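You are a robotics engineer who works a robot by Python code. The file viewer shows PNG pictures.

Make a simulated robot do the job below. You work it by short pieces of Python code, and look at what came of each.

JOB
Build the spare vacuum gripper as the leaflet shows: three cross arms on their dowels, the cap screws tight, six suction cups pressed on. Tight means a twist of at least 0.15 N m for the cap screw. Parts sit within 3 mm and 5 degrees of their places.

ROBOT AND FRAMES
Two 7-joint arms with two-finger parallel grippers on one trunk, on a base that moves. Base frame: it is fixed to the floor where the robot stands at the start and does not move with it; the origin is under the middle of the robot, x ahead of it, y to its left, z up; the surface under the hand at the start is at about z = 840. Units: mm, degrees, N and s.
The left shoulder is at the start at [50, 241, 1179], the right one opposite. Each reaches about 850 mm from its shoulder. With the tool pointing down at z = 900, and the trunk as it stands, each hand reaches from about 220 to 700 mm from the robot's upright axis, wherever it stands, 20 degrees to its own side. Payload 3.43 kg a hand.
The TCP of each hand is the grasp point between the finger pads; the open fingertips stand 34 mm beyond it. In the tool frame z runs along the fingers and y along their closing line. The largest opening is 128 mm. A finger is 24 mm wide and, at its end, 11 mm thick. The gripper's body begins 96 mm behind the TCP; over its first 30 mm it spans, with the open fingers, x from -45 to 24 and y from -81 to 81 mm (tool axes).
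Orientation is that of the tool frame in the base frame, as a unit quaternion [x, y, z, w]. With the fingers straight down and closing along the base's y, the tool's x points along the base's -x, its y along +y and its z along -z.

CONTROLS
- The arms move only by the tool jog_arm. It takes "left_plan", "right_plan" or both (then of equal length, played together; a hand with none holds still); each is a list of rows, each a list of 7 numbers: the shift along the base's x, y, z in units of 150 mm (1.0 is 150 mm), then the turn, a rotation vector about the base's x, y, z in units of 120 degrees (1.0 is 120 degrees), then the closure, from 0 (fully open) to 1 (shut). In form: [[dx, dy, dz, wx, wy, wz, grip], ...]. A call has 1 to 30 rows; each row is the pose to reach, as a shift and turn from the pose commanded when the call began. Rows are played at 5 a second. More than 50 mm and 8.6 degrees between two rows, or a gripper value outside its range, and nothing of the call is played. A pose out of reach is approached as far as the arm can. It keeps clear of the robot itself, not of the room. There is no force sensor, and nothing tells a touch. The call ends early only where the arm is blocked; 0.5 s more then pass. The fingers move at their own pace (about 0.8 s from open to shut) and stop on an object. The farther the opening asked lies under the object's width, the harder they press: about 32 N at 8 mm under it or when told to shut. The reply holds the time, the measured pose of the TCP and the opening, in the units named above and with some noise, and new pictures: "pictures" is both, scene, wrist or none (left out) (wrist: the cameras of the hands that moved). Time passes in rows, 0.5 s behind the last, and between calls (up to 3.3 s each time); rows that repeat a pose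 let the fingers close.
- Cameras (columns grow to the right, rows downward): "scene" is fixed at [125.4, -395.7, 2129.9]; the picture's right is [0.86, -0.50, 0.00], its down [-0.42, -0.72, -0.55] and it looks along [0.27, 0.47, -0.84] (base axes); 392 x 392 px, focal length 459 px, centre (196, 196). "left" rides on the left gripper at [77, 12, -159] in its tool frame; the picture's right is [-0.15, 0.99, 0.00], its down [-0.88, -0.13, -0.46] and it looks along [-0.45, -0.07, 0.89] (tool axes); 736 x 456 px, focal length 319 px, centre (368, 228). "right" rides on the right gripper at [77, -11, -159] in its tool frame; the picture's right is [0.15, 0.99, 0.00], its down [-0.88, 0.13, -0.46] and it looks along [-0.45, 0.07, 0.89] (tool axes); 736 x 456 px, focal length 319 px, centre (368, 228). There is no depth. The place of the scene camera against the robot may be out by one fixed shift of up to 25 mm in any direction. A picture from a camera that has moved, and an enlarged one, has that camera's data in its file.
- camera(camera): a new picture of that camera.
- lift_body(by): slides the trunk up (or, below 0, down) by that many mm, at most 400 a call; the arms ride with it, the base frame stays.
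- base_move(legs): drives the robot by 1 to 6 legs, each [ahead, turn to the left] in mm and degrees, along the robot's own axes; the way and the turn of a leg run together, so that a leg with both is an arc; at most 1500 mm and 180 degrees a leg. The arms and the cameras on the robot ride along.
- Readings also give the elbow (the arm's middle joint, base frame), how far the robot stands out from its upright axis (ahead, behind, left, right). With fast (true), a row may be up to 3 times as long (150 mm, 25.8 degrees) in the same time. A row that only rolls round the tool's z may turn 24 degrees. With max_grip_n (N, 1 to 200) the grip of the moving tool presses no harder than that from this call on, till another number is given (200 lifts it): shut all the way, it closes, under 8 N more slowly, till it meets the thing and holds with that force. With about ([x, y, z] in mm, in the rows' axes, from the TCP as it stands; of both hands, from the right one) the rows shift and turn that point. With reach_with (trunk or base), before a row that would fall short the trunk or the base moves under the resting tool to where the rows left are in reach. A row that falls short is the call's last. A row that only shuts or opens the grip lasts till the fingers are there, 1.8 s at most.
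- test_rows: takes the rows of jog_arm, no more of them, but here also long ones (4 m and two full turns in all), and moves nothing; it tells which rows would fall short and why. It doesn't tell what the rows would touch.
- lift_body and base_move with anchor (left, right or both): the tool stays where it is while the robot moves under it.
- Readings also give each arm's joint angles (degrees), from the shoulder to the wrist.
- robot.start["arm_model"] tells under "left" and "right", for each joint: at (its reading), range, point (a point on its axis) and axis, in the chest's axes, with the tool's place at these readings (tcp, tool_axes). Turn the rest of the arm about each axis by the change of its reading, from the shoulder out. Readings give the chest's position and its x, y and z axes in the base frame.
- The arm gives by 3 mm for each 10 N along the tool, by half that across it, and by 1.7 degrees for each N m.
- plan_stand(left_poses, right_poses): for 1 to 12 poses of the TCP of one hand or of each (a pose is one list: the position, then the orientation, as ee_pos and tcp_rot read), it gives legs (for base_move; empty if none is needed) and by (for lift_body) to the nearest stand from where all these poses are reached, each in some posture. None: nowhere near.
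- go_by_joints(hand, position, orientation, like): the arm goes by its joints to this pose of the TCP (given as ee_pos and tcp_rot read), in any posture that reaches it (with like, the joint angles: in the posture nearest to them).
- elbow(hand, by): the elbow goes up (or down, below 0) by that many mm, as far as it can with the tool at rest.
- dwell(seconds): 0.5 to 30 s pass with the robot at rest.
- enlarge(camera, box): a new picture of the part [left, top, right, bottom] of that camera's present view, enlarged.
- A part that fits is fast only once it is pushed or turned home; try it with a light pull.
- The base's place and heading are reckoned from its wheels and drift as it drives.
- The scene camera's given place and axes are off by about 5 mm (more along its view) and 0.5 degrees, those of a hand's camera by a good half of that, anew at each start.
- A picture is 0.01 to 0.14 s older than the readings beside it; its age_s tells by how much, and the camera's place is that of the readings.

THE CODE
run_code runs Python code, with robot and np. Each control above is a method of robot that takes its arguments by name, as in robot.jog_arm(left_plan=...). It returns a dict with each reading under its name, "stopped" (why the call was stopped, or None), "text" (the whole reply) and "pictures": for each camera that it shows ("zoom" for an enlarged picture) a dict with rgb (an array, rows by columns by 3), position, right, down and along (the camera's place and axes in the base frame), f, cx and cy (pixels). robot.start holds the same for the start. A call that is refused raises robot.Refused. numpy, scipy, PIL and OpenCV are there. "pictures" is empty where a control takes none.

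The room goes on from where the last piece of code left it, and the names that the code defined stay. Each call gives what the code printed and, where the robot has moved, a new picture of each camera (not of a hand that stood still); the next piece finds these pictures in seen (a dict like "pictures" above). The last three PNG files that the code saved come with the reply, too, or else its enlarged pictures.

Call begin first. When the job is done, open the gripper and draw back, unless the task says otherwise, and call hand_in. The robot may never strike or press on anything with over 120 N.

Request:
begin()

```text
The code runs in /workdir/runs/start0.
time: 0.0
left_ee_pos: [346.4, 272.5, 1107.0]
left_tcp_rot: [-0.002, 1.0, -0.001, 0.0]
left_gripper_width: 128.2
left_joint angles: [-19.5, 126.9, 39.5, 119.9, -52.9, 84.8, -132.8]
left_elbow: [128.2, 484.7, 1357.9]
right_ee_pos: [438.2, -52.9, 1107.5]
right_tcp_rot: [0.0, 1.0, 0.0, 0.001]
right_gripper_width: 128.2
right_joint angles: [105.4, 19.1, -79.9, 89.6, -75.1, 104.9, -106.3]
right_elbow: [338.7, -323.2, 1260.9]
trunk travel left (down, up): [-350.0, 51.0]
robot x, y, heading: [1.6, -0.4, -0.0]
stands out: [482.0, 280.0, 555.0, 387.0]
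chest position: [-0.1, 0.5, 1178.9]
chest axes: [[1.0, 0.0, 0.0], [0.0, 1.0, 0.0], [0.0, 0.0, 1.0]]
at 0 s; pictures: scene, right, left
```

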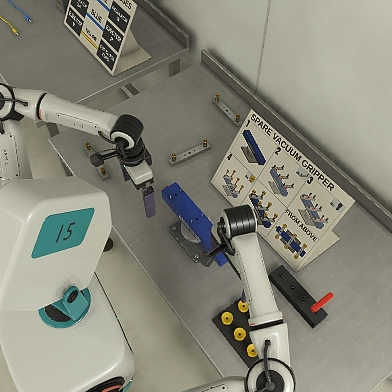

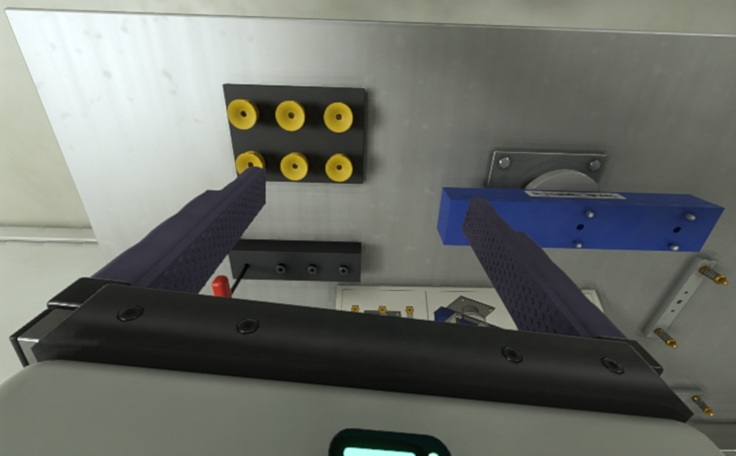

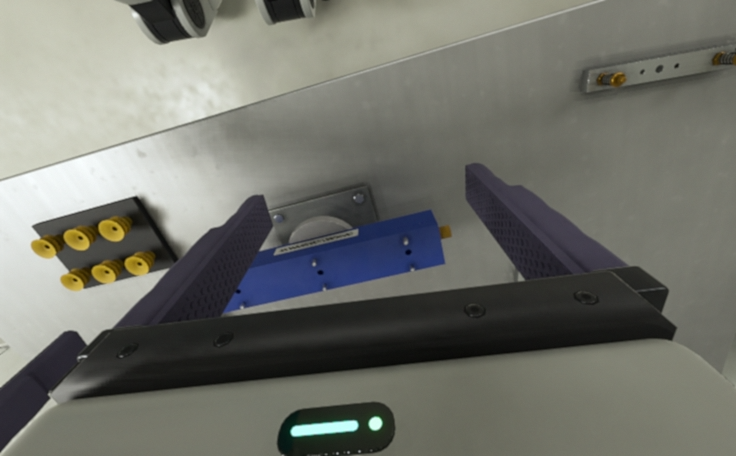

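```python
from PIL import Image
print(robot.start.keys())
print(robot.start['arm_model'])
for k,v in robot.start['pictures'].items(): print(k,{a:b for a,b in v.items() if a!='rgb'})
r=robot.enlarge(camera='scene',box=[205,100,365,280])
z=r['pictures']['zoom']; print(z['rgb'].shape, r['text'])
```

```text
dict_keys(['stopped', 'text', 'time', 'left_ee_pos', 'left_tcp_rot', 'left_gripper_width', 'left_joint angles', 'left_elbow', 'right_ee_pos', 'right_tcp_rot', 'right_gripper_width', 'right_joint angles', 'right_elbow', 'trunk travel left (down, up)', 'robot x, y, heading', 'stands out', 'chest position', 'chest axes', 'pictures', 'arm_model'])
{'left': {'at': [-19.5, 126.87, 39.47, 119.89, -52.92, 84.81, -132.85], 'range': [[-66.0, 170.0], [-23.0, 147.0], [-147.0, 147.0], [2.0, 144.0], [-164.0, 164.0], [-115.0, 115.0], [-172.0, 172.0]], 'point': [[50.0, 176.7, 0.0], [50.0, 241.1, 0.0], [68.6, 315.5, 52.6], [130.1, 481.5, 179.8], [207.6, 421.6, 183.2], [345.9, 272.8, 164.9], [346.0, 272.8, 109.9]], 'axis': [[0.0, -1.0, 0.0], [0.9426, 0.0, -0.3339], [-0.2003, -0.8, -0.5656], [0.393, 0.4632, -0.7944], [-0.6782, 0.7293, 0.0898], [0.7323, 0.681, 0.0004], [-0.0008, 0.0003, 1.0]], 'slides': [False, False, False, False, False, False, False], 'tcp': [346.1, 272.7, -71.1], 'tool_axes': [[-1.0, -0.0013, -0.0008], [-0.0013, 1.0, -0.0003], [0.0008, -0.0003, -1.0]]}, 'right': {'at': [105.4, 19.11, -79.92, 89.55, -75.07, 104.85, -106.31], 'range': [[-66.0, 170.0], [-23.0, 147.0], [-147.0, 147.0], [2.0, 144.0], [-164.0, 164.0], [-115.0, 115.0], [-172.0, 172.0]], 'point': [[50.0, -176.8, 0.0], [50.0, -241.2, 0.0], [134.7, -271.6, 23.3], [337.7, -324.0, 82.9], [381.9, -241.7, 112.4], [437.3, -52.4, 164.7], [437.3, -52.4, 109.7]], 'axis': [[0.0, -1.0, 0.0], [0.2655, 0.0, -0.9641], [0.911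, -0.3274, 0.2509], [-0.3167, -0.1654, 0.934], [0.2714, 0.9277, 0.2563], [-0.9598, 0.2808, 0.0001], [-0.0001, 0.0, -1.0]], 'slides': [False, False, False, False, False, False, False], 'tcp': [437.3, -52.4, -71.3], 'tool_axes': [[-1.0, -0.0001, 0.0001], [-0.0001, 1.0, 0.0], [-0.0001, 0.0, -1.0]]}}
scene {'position': array([ 125.4, -395.7, 2129.9]), 'right': array([ 0.8647, -0.5022,  0.    ]), 'down': array([-0.4208, -0.7244, -0.546 ]), 'along': array([ 0.2742,  0.4722, -0.8378]), 'f': 458.8, 'cx': 196.0, 'cy': 196.0, 'age_s': 0.037}
right {'position': array([ 361.6,  -65.4, 1267.5]), 'right': array([-1.458e-01,  9.893e-01, -9.000e-04]), 'down': array([0.8807, 0.1302, 0.4555]), 'along': array([ 0.4508,  0.0656, -0.8903]), 'f': 318.7, 'cx': 368.0, 'cy': 228.0, 'age_s': 0.021}
left {'position': array([ 268.1,  283.4, 1265.7]), 'right': array([ 0.1454,  0.9894, -0.0011]), 'down': array([ 0.8808, -0.129 ,  0.4555]), 'along': array([ 0.4506, -0.0672, -0.8902]), 'f': 318.7, 'cx': 368.0, 'cy': 228.0, 'age_s': 0.045}
(392, 392, 3) 2.18 times; it has an f, cx and cy of its own
at 0 s; pictures: 002_zoom.png
```

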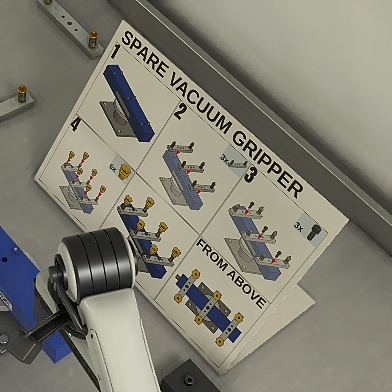

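```python
def save(pic,name,scale=1):
    im=Image.fromarray(pic['rgb'] if isinstance(pic,dict) else pic)
    if scale!=1: im=im.resize((int(im.width*scale),int(im.height*scale)),Image.BICUBIC)
    im.save(name)
def zoom(cam,box,name=None,scale=1):
    z=robot.enlarge(camera=cam,box=[int(b) for b in box])['pictures']['zoom']
    if name: save(z,name,scale)
    return z
zoom('scene',[225,115,305,195],'a.png',2)
zoom('scene',[275,155,355,235],'b.png',2)
zoom('scene',[255,195,325,265],'c.png',2)
```

```text
at 0 s; pictures: a.png, b.png, c.png
```

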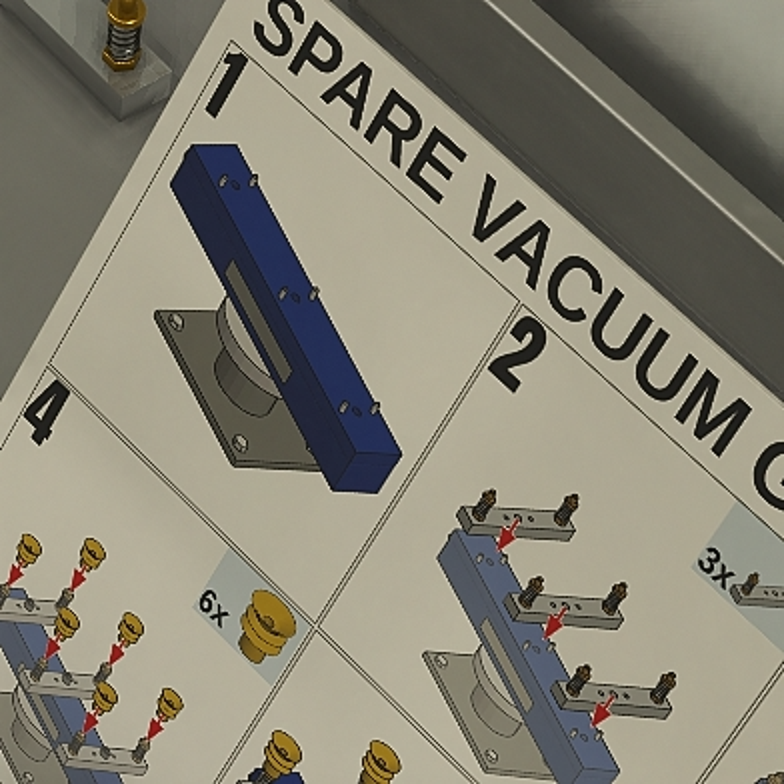

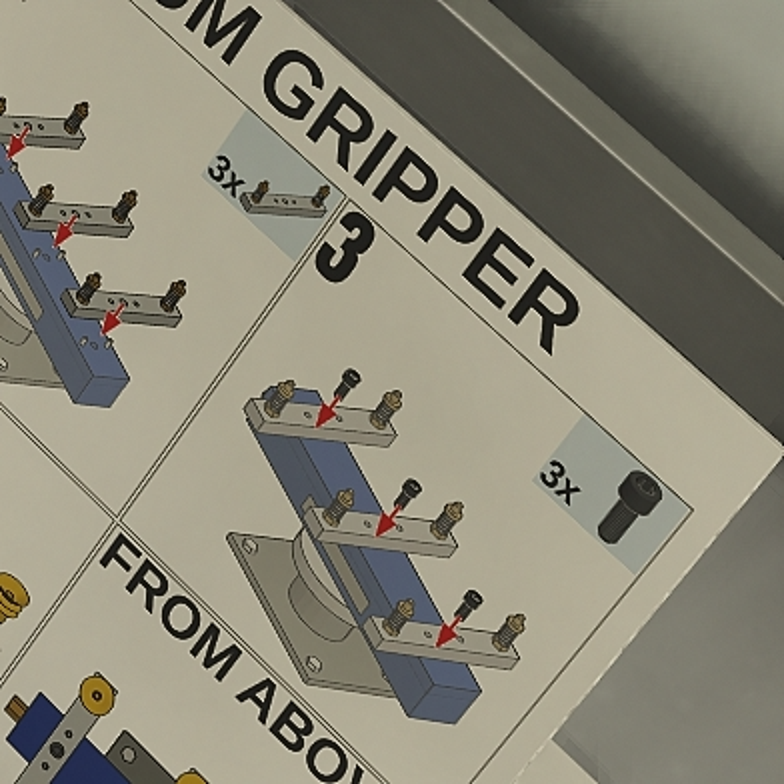

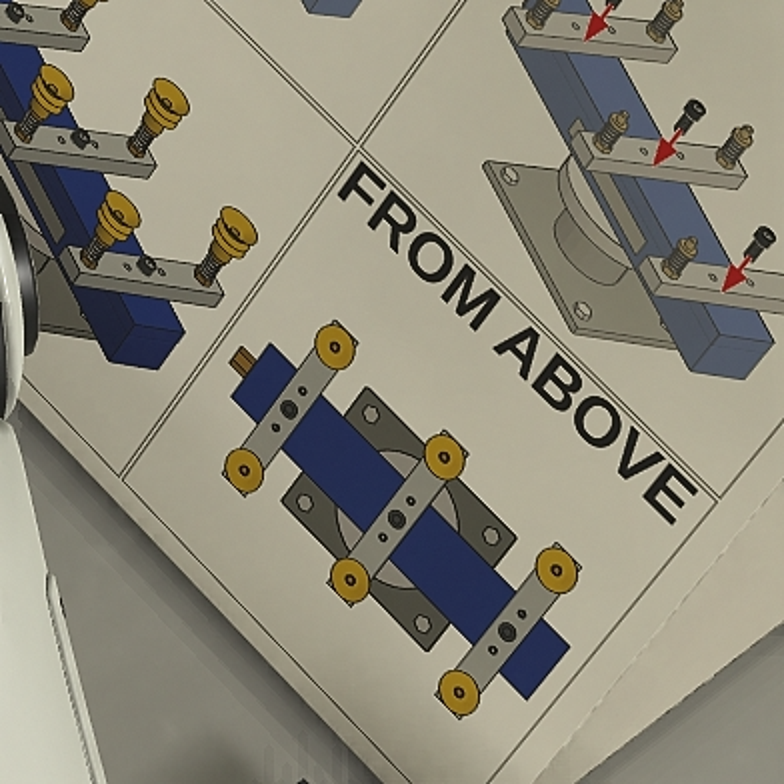

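```python
zoom('scene',[70,80,250,230],'a.png',2)
zoom('scene',[205,255,345,385],'b.png',2)
zoom('right',[190,220,390,320],'c.png',1.5)
```

```text
at 0 s; pictures: a.png, b.png, c.png
```

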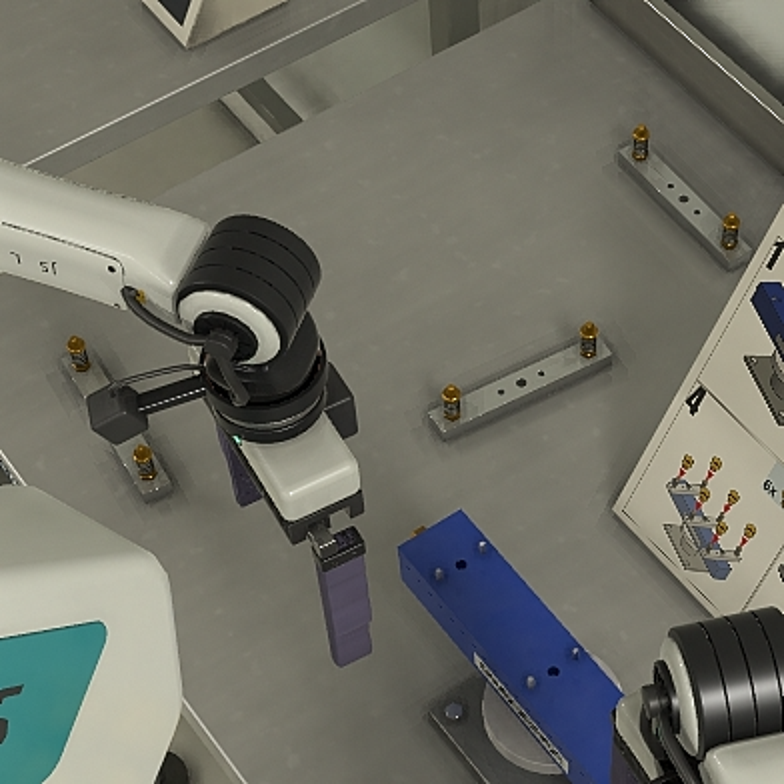

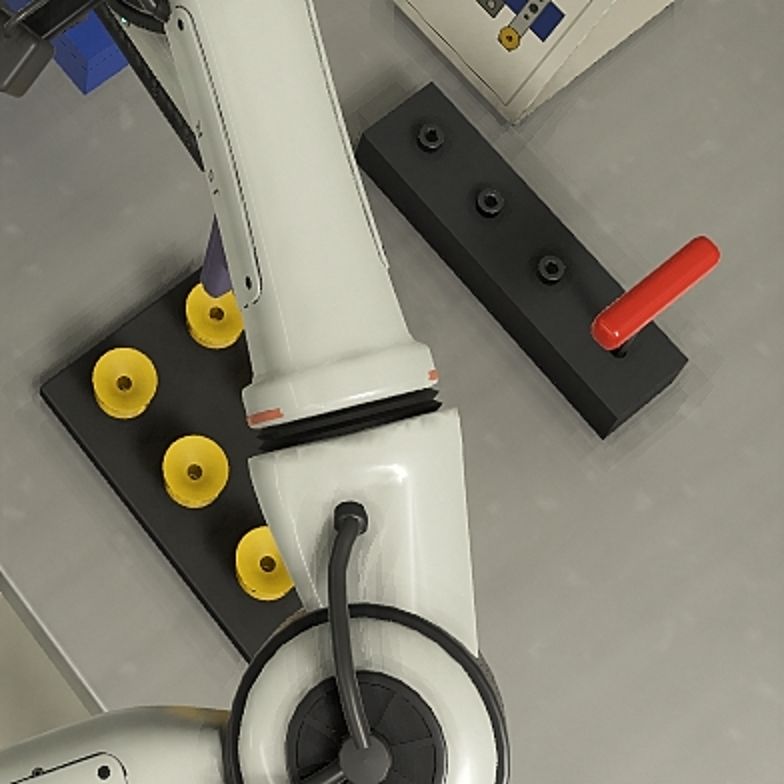

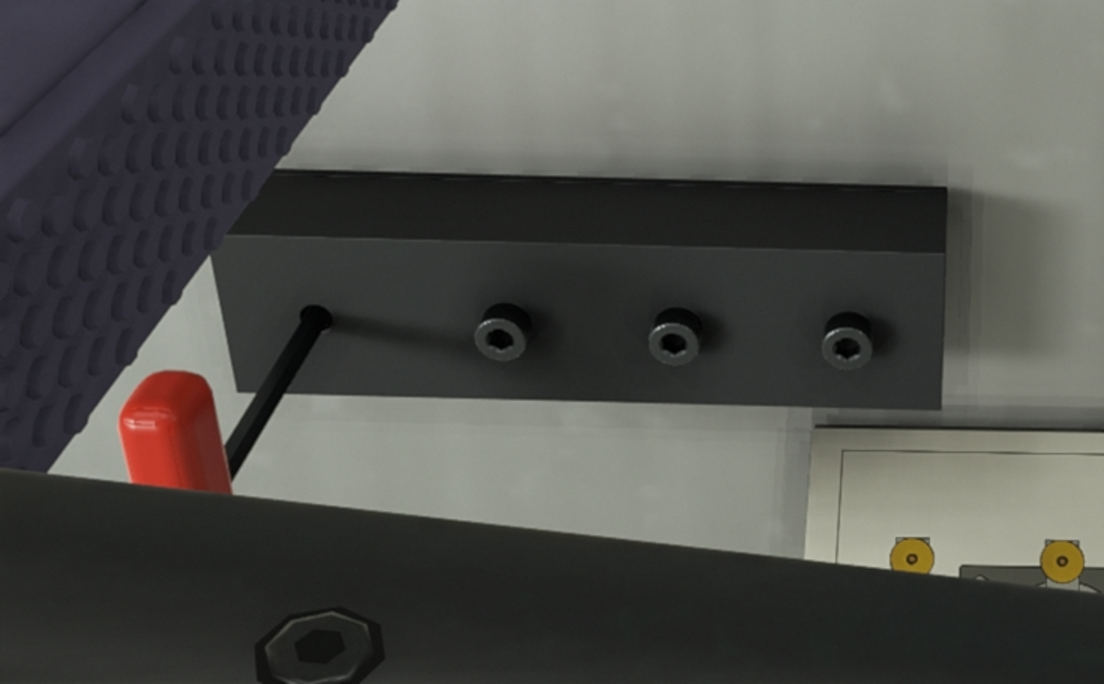

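```python
from scipy.spatial.transform import Rotation as Rot
import cv2, time
np.set_printoptions(precision=2,suppress=True,linewidth=150)
def ray(p,u,v):
    d=np.array(p['along'])+(u-p['cx'])/p['f']*np.array(p['right'])+(v-p['cy'])/p['f']*np.array(p['down'])
    return np.array(p['position'],float),d/np.linalg.norm(d)
def onz(p,u,v,z):
    o,d=ray(p,u,v); return o+d*(z-o[2])/d[2]
def proj(p,X):
    d=np.array(X,float)-p['position']; w=d@p['along']
    return np.array([p['cx']+p['f']*(d@p['right'])/w,p['cy']+p['f']*(d@p['down'])/w]).T
def tri(obs):
    A=np.zeros((3,3));b=np.zeros(3);rs=[]
    for p,u,v in obs:
        o,d=ray(p,u,v);M=np.eye(3)-np.outer(d,d);A+=M;b+=M@o;rs.append((o,M))
    X=np.linalg.solve(A,b)
    return X,np.array([np.linalg.norm(M@(X-o)) for o,M in rs])
S=robot.start['pictures']
print('mid hole',tri([(S['right'],580,227),(S['left'],320,272),(S['scene'],70+553*180/784,65+672*180/784)]))
print('left hole',tri([(S['right'],677,230),(S['left'],408,252),(S['scene'],70+461*180/784,65+565*180/784)]))
print('mid hole',tri([(S['right'],580,227),(S['left'],320,272)]))
print('left hole',tri([(S['right'],677,230),(S['left'],408,252)]))
for a,b in [((241,114),(44,246)),((290,115),(77,238)),((338,117),(112,229)),((293,166),(105,271)),((339,167),(138,263))]:
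    print('cup',tri([(S['right'],*a),(S['left'],*b)]))
for u,v in [(191,153),(227,110),(100,166)]: print('arm',onz(S['scene'],u,v,850))
for u,v in [(281,269),(312,269),(344,270)]: print('screw',onz(S['right'],u,v,880))
print(onz(S['scene'],322,302,980), onz(S['scene'],304,271,840),onz(S['scene'],211,181,840), onz(S['right'],5,8,840),onz(S['right'],736,36,840))
```

```text
mid hole (array([479.33, 194.19, 949.44]), array([7.53, 0.78, 7.06]))
left hole (array([466.79, 302.05, 949.78]), array([7.38, 1.55, 6.91]))
mid hole (array([484.66, 193.17, 946.  ]), array([3.3, 3.3]))
left hole (array([471.62, 301.85, 946.87]), array([3.63, 3.63]))
cup (array([ 431.05, -206.23,  874.1 ]), array([3.04, 3.04]))
cup (array([ 423.76, -148.48,  877.74]), array([2.45, 2.45]))
cup (array([417.73, -93.08, 877.76]), array([2.55, 2.55]))
cup (array([ 484.51, -143.49,  873.64]), array([3.3, 3.3]))
cup (array([476.77, -85.84, 876.11]), array([3.11, 3.11]))
arm [620.38 491.98 850.  ]
arm [841.53 603.32 850.  ]
arm [318.13 601.04 850.  ]
screw [ 643.05 -152.88  880.  ]
screw [ 636.41 -108.03  880.  ]
screw [631.31 -61.55 880.  ]
[ 619.8  -196.58  980.  ] [694.42 -67.93 840.  ] [622.87 358.57 840.  ] [ 364.77 -474.21  840.  ] [270.61 348.8  840.  ]
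at 0 s; pictures: none, as the robot has not moved
```

```python
t0=time.time()
for i in range(5):
    r=robot.dwell(seconds=0.5)
    print(r['time'],r['left_ee_pos'],r['left_tcp_rot'],r['right_ee_pos'],r['right_tcp_rot'],r['right_gripper_width'],r['robot x, y, heading'],r['chest position'])
print(time.time()-t0)
print(r['text'])
t0=time.time()
r=robot.camera(camera='left'); print(r.keys(), r['text'],time.time()-t0)
```

```text
0.5 [346.4, 272.5, 1107.1] [-0.002, 1.0, -0.001, 0.001] [438.1, -52.9, 1107.4] [0.0, 1.0, 0.0, 0.001] 128.2 [1.6, -0.4, -0.0] [-0.1, 0.5, 1178.9]
1.0 [346.4, 272.5, 1107.0] [-0.002, 1.0, -0.001, 0.0] [438.1, -52.9, 1107.5] [0.0, 1.0, 0.0, 0.001] 128.2 [1.6, -0.4, -0.0] [-0.1, 0.5, 1179.0]
1.5 [346.4, 272.5, 1107.0] [-0.002, 1.0, -0.001, 0.0] [438.1, -52.9, 1107.5] [0.0, 1.0, 0.0, 0.001] 128.2 [1.6, -0.4, -0.0] [-0.1, 0.5, 1178.9]
2.0 [346.4, 272.5, 1107.0] [-0.002, 1.0, -0.001, 0.0] [438.2, -52.9, 1107.5] [0.0, 1.0, 0.0, 0.001] 128.2 [1.6, -0.4, -0.0] [-0.1, 0.5, 1178.9]
2.5 [346.4, 272.5, 1107.0] [-0.002, 1.0, -0.001, 0.0] [438.2, -52.9, 1107.5] [0.0, 1.0, 0.0, 0.001] 128.2 [1.6, -0.4, -0.0] [-0.1, 0.5, 1179.0]
1.146669864654541
time: 2.5
left_ee_pos: [346.4, 272.5, 1107.0]
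left_tcp_rot: [-0.002, 1.0, -0.001, 0.0]
left_gripper_width: 128.2
left_joint angles: [-19.5, 126.9, 39.5, 119.9, -52.9, 84.8, -132.8]
left_elbow: [130.6, 482.6, 1362.1]
right_ee_pos: [438.2, -52.9, 1107.5]
right_tcp_rot: [0.0, 1.0, 0.0, 0.001]
right_gripper_width: 128.2
right_joint angles: [105.4, 19.1, -79.9, 89.6, -75.1, 104.9, -106.3]
right_elbow: [338.7, -323.2, 1260.9]
trunk travel left (down, up): [-350.0, 51.0]
robot x, y, heading: [1.6, -0.4, -0.0]
stands out: [482.0, 280.0, 555.0, 387.0]
chest position: [-0.1, 0.5, 1179.0]
chest axes: [[1.0, 0.0, 0.0], [0.0, 1.0, 0.0], [0.0, 0.0, 1.0]]
dict_keys(['stopped', 'text', 'taken', 'pictures']) taken 0.944080114364624
at 3 s; pictures: scene
```

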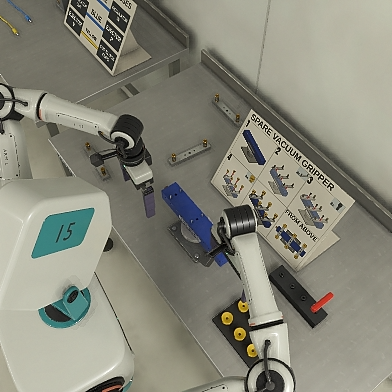

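```python
ST={'r':r}
ST['r']=robot.dwell(seconds=0.5)
GR={'left':0.0,'right':0.0}
def pose(h):
    r=ST['r']; return np.array(r[h+'_ee_pos'],float),Rot.from_quat(r[h+'_tcp_rot'])
R0=Rot.from_quat([0,1,0,0])
def RZ(a): return Rot.from_euler('z',a,degrees=True)
def down(yaw=0,tilt=0):
    # tilt>0: fingers lean so that they point toward the camera side's opposite (forward)
    return RZ(yaw)*Rot.from_euler('y',-tilt,degrees=True)*R0
def yaw_of(R): 
    m=(R*R0.inv()).as_matrix(); return np.degrees(np.arctan2(-m[0,1],m[1,1]))
def jog(h,rows,pictures='none',**kw):
    r=robot.jog_arm(**{h+'_plan':[[float(x) for x in row] for row in rows]},pictures=pictures,**kw)
    ST['r']=r; GR[h]=rows[-1][6]
    if r['stopped']: print('STOPPED:',r['stopped'])
    return r
def rel(h,d=(0,0,0),w=(0,0,0),grip=None,step=35,astep=7,hold=0,**kw):
    d=np.array(d,float);w=np.array(w,float);g=GR[h] if grip is None else grip
    n=int(max(1,np.ceil(np.linalg.norm(d)/step),np.ceil(np.linalg.norm(w)/astep)))
    done=0;r=None
    while done<n:
        k=min(30-hold,n-done)
        rows=[list(d*(i+1)/n/150)+list(w*(i+1)/n/120)+[g] for i in range(k)]
        done+=k
        if done==n: rows+= [rows[-1]]*hold
        r=jog(h,rows,**kw)
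        if r['stopped']: break
    return r
def show(h):
    p,R=pose(h); z=R.apply([0,0,1])
    print(h,p,'yaw %.1f'%yaw_of(R),'toolz',np.round(z,3).tolist(),'w',ST['r'][h+'_gripper_width'],'J',ST['r'][h+'_joint angles'])
def goto(h,p=None,R=None,fix=1,**kw):
    for i in range(1+fix):
        p0,Rc=pose(h)
        d=np.zeros(3) if p is None else np.array(p,float)-p0
        w=np.zeros(3) if R is None else np.degrees((R*Rc.inv()).as_rotvec())
        if i>0 and np.linalg.norm(d)<0.35 and np.linalg.norm(w)<0.25: break
        if i>0 and np.linalg.norm(d)>10: print('far off',d); break
        r=rel(h,d,w,**kw)
        if r['stopped']: break
    return r
def test(h,p,R):
    p0,Rc=pose(h); d=np.array(p,float)-p0; w=np.degrees((R*Rc.inv()).as_rotvec())
    return robot.test_rows(**{h+'_plan':[list(map(float,list(d/150)+list(w/120)+[GR[h]]))]})['text']
def cam(c): return robot.camera(camera=c)['pictures'][c]
print(test('left',[450,520,1130],down(20)))
r=goto('left',[420,520,1130],down(20)); show('left')
```

```text
every row is in reach
left [ 420.5  520.7 1131. ] yaw 19.8 toolz [0.002, 0.0, -1.0] w 128.2 J [-21.5, 118.1, 27.3, 77.7, -65.0, 98.0, -158.7]
at 6 s; pictures: scene, left
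```

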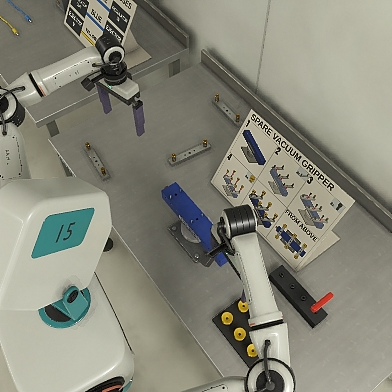

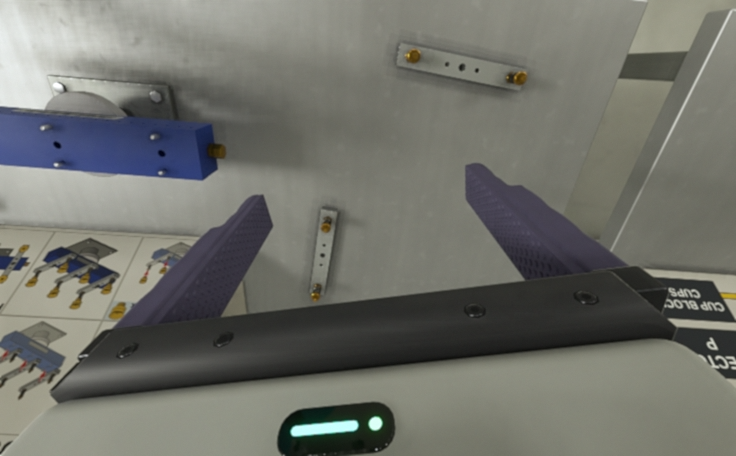

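```python
r=goto('right',[438,-160,1107.5],down(0)); show('right')
r=goto('left',[430,250,1080],down(6.7)); show('left')
p=cam('left')
c=proj(p,[471.6,301.8,946.5]); print(c)
zoom('left',[c[0]-61,c[1]-38,c[0]+61,c[1]+38],'a.png',1.3)
```

```text
right [ 439.3 -160.2 1106.7] yaw 0.0 toolz [0.002, 0.0, -1.0] w 128.2 J [109.7, 37.0, -85.7, 98.1, -71.7, 103.5, -116.2]
left [ 429.8  250.1 1078.9] yaw 6.8 toolz [-0.002, -0.0, -1.0] w 128.2 J [-35.3, 138.2, 42.8, 104.8, -54.0, 78.0, -130.7]
[422.97 202.13]
at 10 s; pictures: scene, right, left, a.png
```

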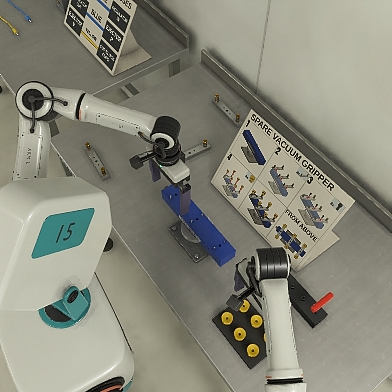

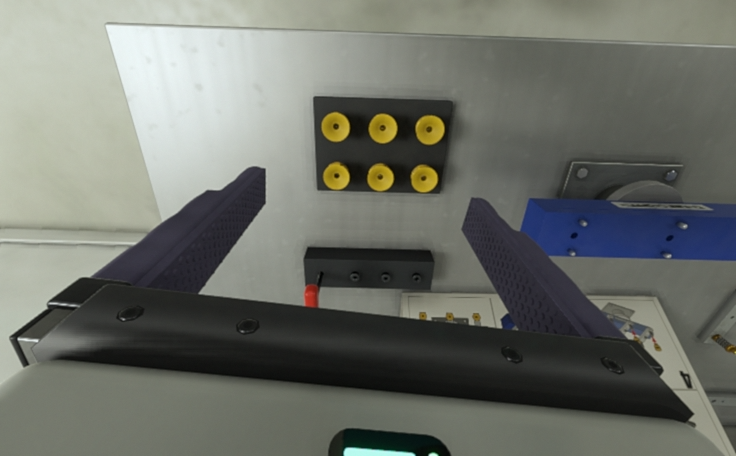

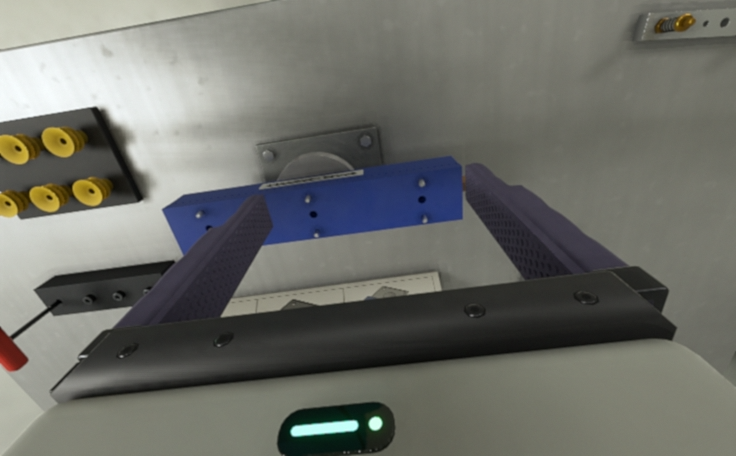

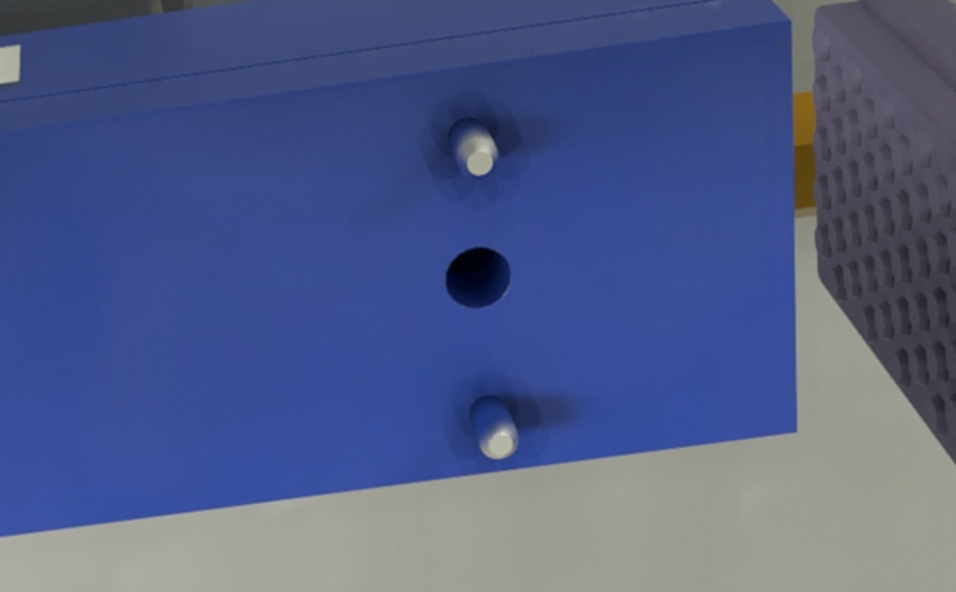

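```python
from scipy import ndimage as ndi
from scipy.optimize import least_squares
def zoom_at(c,p,X,half=(61,38)):
    u=proj(p,X)
    W,H=p['rgb'].shape[1],p['rgb'].shape[0]
    l=int(np.clip(u[0]-half[0],0,W-2*half[0]));t=int(np.clip(u[1]-half[1],0,H-2*half[1]))
    return zoom(c,[l,t,l+2*half[0],t+2*half[1]])
def blob_ellipse(mask,u0,rmin,rmax,maxd):
    cs,_=cv2.findContours(mask.astype(np.uint8),cv2.RETR_EXTERNAL,cv2.CHAIN_APPROX_NONE)
    best=None
    for c in cs:
        if len(c)<12: continue
        A=cv2.contourArea(c)
        if A<np.pi*rmin**2 or A>np.pi*rmax**2: continue
        e=cv2.fitEllipse(c); Ae=np.pi*e[1][0]*e[1][1]/4
        if abs(A/Ae-1)>0.08: continue
        d=np.hypot(e[0][0]+.5-u0[0],e[0][1]+.5-u0[1])
        if d<maxd and (best is None or d<best[0]): best=(d,np.array(e[0])+0.5,e[1],e[2])
    return best
def find_beam_hole(z,X):
    u0=proj(z,X); s=z['f']/np.linalg.norm(np.array(X)-z['position'])
    b=cv2.GaussianBlur(z['rgb'][:,:,2].astype(np.float32),(0,0),1.0)
    yy,xx=np.mgrid[:b.shape[0],:b.shape[1]]
    near=np.hypot(xx-u0[0],yy-u0[1])<13*s
    if near.sum()<100: return None
    bg=np.median(b[near])
    m=(b<0.78*bg)&(np.hypot(xx-u0[0],yy-u0[1])<14*s)
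    m=cv2.morphologyEx(m.astype(np.uint8),cv2.MORPH_OPEN,np.ones((3,3)))
    return blob_ellipse(m,u0,3*s,5.5*s,9*s)
def find_tip(z,X):
    u0=proj(z,X); s=z['f']/np.linalg.norm(np.array(X)-z['position'])
    return u0,s
H0={'L':np.array([471.6,301.8,946.5]),'M':np.array([484.6,193,946.5]),'R':np.array([497.5,84,946.5])}
VIEWS=[]
def view_beam(h,names='LMR'):
    p=cam(h); out={'h':h,'p':p,'pose':pose(h),'obs':{},'z':{},'J':ST['r'][h+'_joint angles']}
    for n in names:
        u=proj(p,H0[n])
        if not(20<u[0]<716 and 20<u[1]<340): continue
        z=zoom_at(h,p,H0[n]); e=find_beam_hole(z,H0[n]); out['z'][n]=z
        if e is not None: out['obs'][n]=(z,e[1][0],e[1][1])
    VIEWS.append(out); return out
v=view_beam('left'); print({k:(o[1],o[2]) for k,o in v['obs'].items()})
print({a:b for a,b in v['z']['L'].items() if a!='rgb'})
for P,yw,tl in [((470,230,1040),6.7,0),((470,250,1100),-30,0),((480,240,1060),50,0),((490,250,1060),90,0)]:
    r=goto('left',P,down(yw,tl),fix=0); show('left')
    v=view_beam('left'); print(list(v['obs']))
```

```text
{'L': (np.float64(367.71484375), np.float64(213.4939422607422)), 'M': (np.float64(370.84796142578125), np.float64(212.46481323242188))}
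{'position': array([ 350.8,  251.4, 1235.3]), 'right': array([0.03, 1.  , 0.  ]), 'down': array([ 0.89, -0.03,  0.46]), 'along': array([ 0.46, -0.01, -0.89]), 'f': 1912.4, 'cx': 44.0, 'cy': 384.0, 'age_s': 0.026}
left [ 471.   229.  1039.9] yaw 6.9 toolz [0.002, -0.004, -1.0] w 128.2 J [-46.2, 142.9, 46.4, 97.8, -57.2, 74.1, -130.4]
['L', 'M', 'R']
left [ 469.3  251.4 1100.7] yaw -30.3 toolz [-0.001, -0.002, -1.0] w 128.2 J [-45.8, 138.0, 56.1, 93.4, -58.7, 87.4, -169.4]
['L', 'M', 'R']
left [ 478.8  238.6 1059.4] yaw 50.1 toolz [-0.003, 0.001, -1.0] w 128.2 J [-46.3, 142.5, 48.7, 94.0, -56.9, 78.7, -89.4]
['L', 'M']
left [ 490.2  250.2 1060. ] yaw 90.2 toolz [-0.001, -0.001, -1.0] w 128.2 J [-45.5, 143.4, 45.2, 91.4, -55.0, 77.3, -53.0]
['L', 'M']
at 17 s; pictures: scene, left, 046_zoom.png, 049_zoom.png, 050_zoom.png
```

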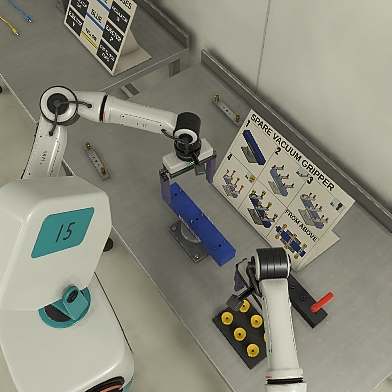

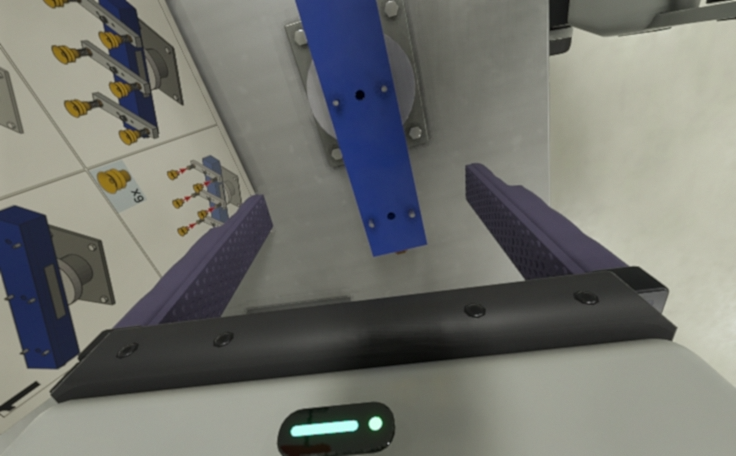

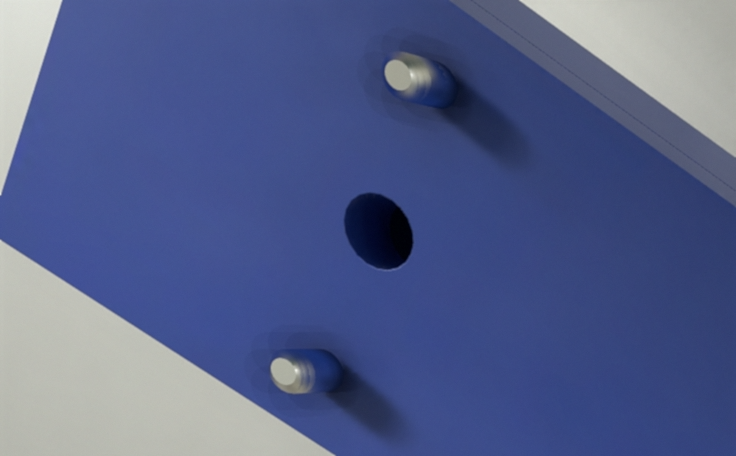

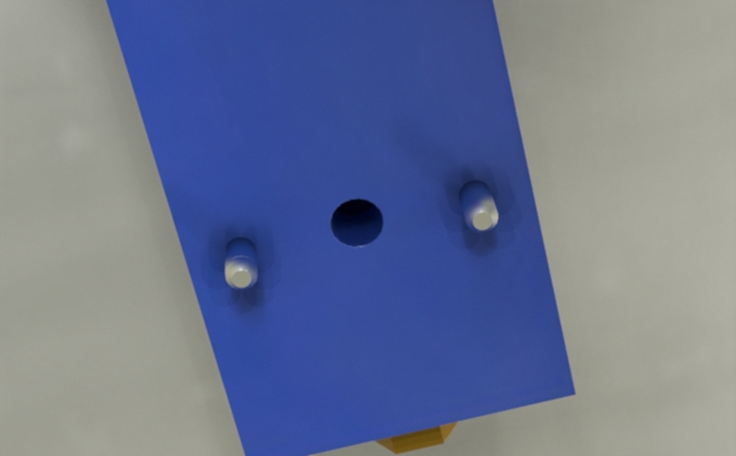

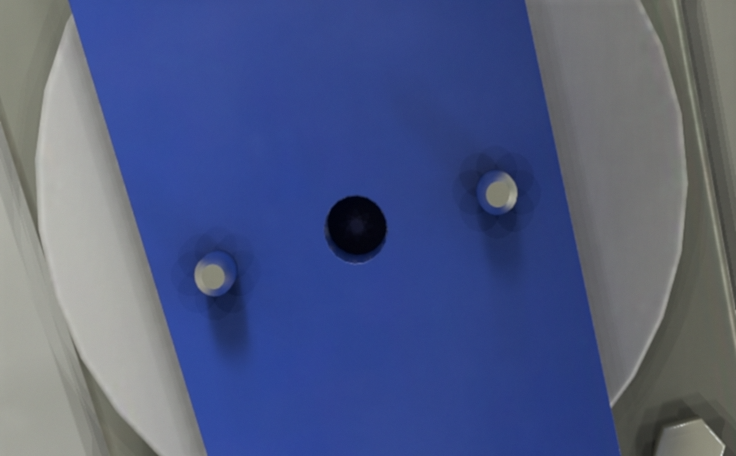

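```python
def camR(p): return np.array([p['right'],p['down'],p['along']]).T
for v in VIEWS:
    P,R=v['pose']; p=v['p']
    print(R.inv().apply(p['position']-P), np.degrees((R.inv()*Rot.from_matrix(camR(p))).as_rotvec()), [ (z['position']-p['position']).tolist() for z in v['z'].values()])
for i in range(3):
    r=robot.dwell(seconds=1); ST['r']=r; p=cam('left'); P,R=pose('left'); print(r['time'],P,p['position'],R.inv().apply(p['position']-P))
r=rel('left',pictures='wrist');p=r['pictures']['left'];P,R=pose('left'); print(r['time'],P,p['position'],R.inv().apply(p['position']-P))
for n in 'LMR':
    print(n,tri([v['obs'][n] for v in VIEWS if n in v['obs']]))
```

```text
[  78.61   10.62 -156.24] [-20.14 -23.29  96.32] [[0.0, 0.0, 0.0], [0.0, 0.0, 0.0], [0.0, 0.0, 0.0]]
[  77.76   12.09 -157.19] [-19.94 -23.27  96.45] [[0.0, 0.0, 0.0], [0.0, 0.0, 0.0], [0.0, 0.0, 0.0]]
[  78.88   11.39 -157.26] [-20.04 -23.4   96.57] [[0.0, 0.0, 0.0], [0.0, 0.0, 0.0], [0.0, 0.0, 0.0]]
[  77.51   11.8  -157.39] [-20.07 -23.16  96.31] [[0.0, 0.0, 0.0], [0.0, 0.0, 0.0], [0.0, 0.0, 0.0]]
[  77.88   13.84 -156.67] [-20.   -23.33  96.17] [[0.0, 0.0, 0.0], [0.0, 0.0, 0.0]]
17.9 [ 490.1  250.2 1060.1] [ 477.6  174.3 1217.8] [  75.68   12.72 -157.79]
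18.9 [ 490.1  250.2 1060.1] [ 477.6  174.4 1217.8] [  75.58   12.72 -157.79]
19.9 [ 490.1  250.2 1060.1] [ 477.6  174.3 1217.8] [  75.68   12.72 -157.79]
20.2 [ 490.1  250.2 1060.1] [ 477.6  174.3 1217.8] [  75.68   12.72 -157.79]
L (array([472.42, 303.16, 937.28]), array([0.96, 0.25, 1.62, 0.59, 1.15]))
M (array([485.69, 192.19, 937.11]), array([0.68, 0.52, 1.72, 0.7 , 1.2 ]))
R (array([496.45,  83.36, 941.2 ]), array([0.83, 0.83]))
at 20 s; pictures: scene
```

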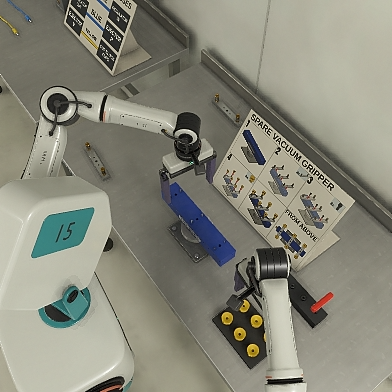

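```python
def ortho(z,C,half,res=0.05):
    n=int(round(half/res)); g=np.arange(-n,n+1)*res
    X=np.stack([C[0]+g[:,None]+0*g[None,:],C[1]+g[None,:]+0*g[:,None],np.full((2*n+1,2*n+1),C[2])],-1)
    uv=proj(z,X.reshape(-1,3)).reshape(2*n+1,2*n+1,2).astype(np.float32)-0.5
    return cv2.remap(z['rgb'],uv[...,0],uv[...,1],cv2.INTER_CUBIC,borderMode=cv2.BORDER_REPLICATE),g
def fit_circle(z,C,radii,search=4,res=0.05,sign=0,ch=None,sig=0.1,pw=0.5):
    # rows = +x, cols = +y ; sign +1: brighter inside, -1: darker inside
    radii=np.atleast_1d(radii)
    im,g=ortho(z,C,search+radii.max()+1,res)
    f=im.astype(np.float32); f=f.mean(2) if ch is None else f@np.array(ch,np.float32)
    f=cv2.GaussianBlur(f,(0,0),sig/res)
    gx=cv2.Sobel(f,cv2.CV_32F,0,1)/8/res; gy=cv2.Sobel(f,cv2.CV_32F,1,0)/8/res
    th=np.linspace(0,2*np.pi,48,endpoint=False); n=len(g)//2; s=int(search/res)
    best=None
    for r_ in radii:
        acc=np.zeros((2*s+1,2*s+1),np.float32)
        for t in th:
            c_,s_=np.cos(t),np.sin(t)
            rad=-(gx*c_+gy*s_); tan=np.abs(-gx*s_+gy*c_)
            q=np.abs(rad) if sign==0 else sign*rad
            q=np.maximum(q-tan,0)**pw
            acc+=cv2.getRectSubPix(q.astype(np.float32),(2*s+1,2*s+1),(float(n+r_*s_/res),float(n+r_*c_/res)))
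        i,j=np.unravel_index(acc.argmax(),acc.shape)
        if best is None or acc[i,j]>best[0]:
            di=dj=0
            if 0<i<2*s and 0<j<2*s:
                di=0.5*(acc[i-1,j]-acc[i+1,j])/(acc[i-1,j]-2*acc[i,j]+acc[i+1,j]-1e-9)
                dj=0.5*(acc[i,j-1]-acc[i,j+1])/(acc[i,j-1]-2*acc[i,j]+acc[i,j+1]-1e-9)
            best=(acc[i,j],np.array([C[0]+(i+di-s)*res,C[1]+(j+dj-s)*res,C[2]]),r_)
    return {'X':best[1],'r':best[2],'score':best[0]/48,'uv':proj(z,best[1]),'z':z}
def draw_circle(img,z,X,r_,col=(255,0,0)):
    th=np.linspace(0,2*np.pi,24,endpoint=False)
    pts=proj(z,np.array(X)+r_*np.stack([np.cos(th),np.sin(th),0*th],1))
    for u in pts: cv2.circle(img,(int(u[0]),int(u[1])),0,col,1)
def sheet(ims,name,cols=3,scale=1):
    h=max(i.shape[0] for i in ims);w=max(i.shape[1] for i in ims);rows=-(-len(ims)//cols)
    o=np.zeros((rows*h,cols*w,3),np.uint8)
    for k,i in enumerate(ims): o[k//cols*h:k//cols*h+i.shape[0],k%cols*w:k%cols*w+i.shape[1]]=i
    save(o,name,scale)
H0={'L':np.array([472.4,303.1,938.]),'M':np.array([485.4,192.5,938.]),'R':np.array([497.5,83,938.])}
bx=np.array([np.cos(np.radians(6.6)),np.sin(np.radians(6.6)),0])
ims=[];t0=time.time()
for v in VIEWS:
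    for n,(z,u,w) in v['obs'].items():
        img=z['rgb'].copy()
        C=onz(z,u,w,938)
        f=fit_circle(z,C,[3.9,4.1,4.3],1.5,res=0.08,ch=[0,0,1]); draw_circle(img,z,f['X'],f['r'])
        s=[(f['r'],round(f['score'],1))]
        for sg in (-1,1):
            g=fit_circle(z,f['X']+sg*20*bx+[0,0,10],[1.5,1.65,1.8,1.95],3,res=0.06,ch=[1,0,0]); draw_circle(img,z,g['X'],g['r'])
            s.append((g['r'],round(g['score'],1),(g['X']-f['X']).round(2).tolist()))
        print(n,s); ims.append(img)
print(time.time()-t0)
sheet(ims[:6],'a.png',2);sheet(ims[6:],'b.png',2)
```

```text
L [(np.float64(4.1), np.float32(12.4)), (np.float64(1.5), np.float32(11.8), [-19.01, -2.2, 10.0]), (np.float64(1.95), np.float32(9.6), [19.17, 1.93, 10.0])]
M [(np.float64(4.1), np.float32(12.2)), (np.float64(1.5), np.float32(13.0), [-19.05, -2.28, 10.0]), (np.float64(1.95), np.float32(11.1), [19.14, 2.76, 10.0])]
L [(np.float64(4.1), np.float32(12.3)), (np.float64(1.5), np.float32(12.2), [-19.05, -2.14, 10.0]), (np.float64(1.95), np.float32(11.7), [19.43, 1.94, 10.0])]
M [(np.float64(4.1), np.float32(13.7)), (np.float64(1.5), np.float32(13.5), [-19.1, -2.28, 10.0]), (np.float64(1.95), np.float32(12.1), [19.34, 2.71, 10.0])]
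R [(np.float64(4.3), np.float32(13.2)), (np.float64(1.5), np.float32(14.3), [-19.09, -2.34, 10.0]), (np.float64(1.5), np.float32(12.9), [19.35, 2.12, 10.0])]
L [(np.float64(4.1), np.float32(12.9)), (np.float64(1.5), np.float32(9.1), [-19.01, -2.18, 10.0]), (np.float64(1.95), np.float32(9.8), [19.36, 2.63, 10.0])]
M [(np.float64(4.1), np.float32(11.7)), (np.float64(1.5), np.float32(11.2), [-19.02, -2.27, 10.0]), (np.float64(1.5), np.float32(10.3), [19.17, 2.2, 10.0])]
R [(np.float64(4.1), np.float32(12.8)), (np.float64(1.5), np.float32(7.9), [-18.96, -2.24, 10.0]), (np.float64(1.5), np.float32(12.8), [19.21, 2.14, 10.0])]
L [(np.float64(4.1), np.float32(12.5)), (np.float64(1.5), np.float32(9.1), [-19.06, -2.15, 10.0]), (np.float64(1.95), np.float32(10.4), [19.5, 2.01, 10.0])]
M [(np.float64(4.1), np.float32(13.4)), (np.float64(1.5), np.float32(10.4), [-19.07, -2.29, 10.0]), (np.float64(1.95), np.float32(8.5), [19.18, 2.83, 10.0])]
L [(np.float64(4.1), np.float32(13.0)), (np.float64(1.95), np.float32(9.8), [-19.61, -2.6, 10.0]), (np.float64(1.95), np.float32(9.6), [19.6, 2.14, 10.0])]
M [(np.float64(4.1), np.float32(13.1)), (np.float64(1.95), np.float32(10.2), [-19.76, -2.29, 10.0]), (np.float64(1.95), np.float32(10.0), [19.66, 2.33, 10.0])]
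3.699197292327881
at 20 s; pictures: a.png, b.png
```

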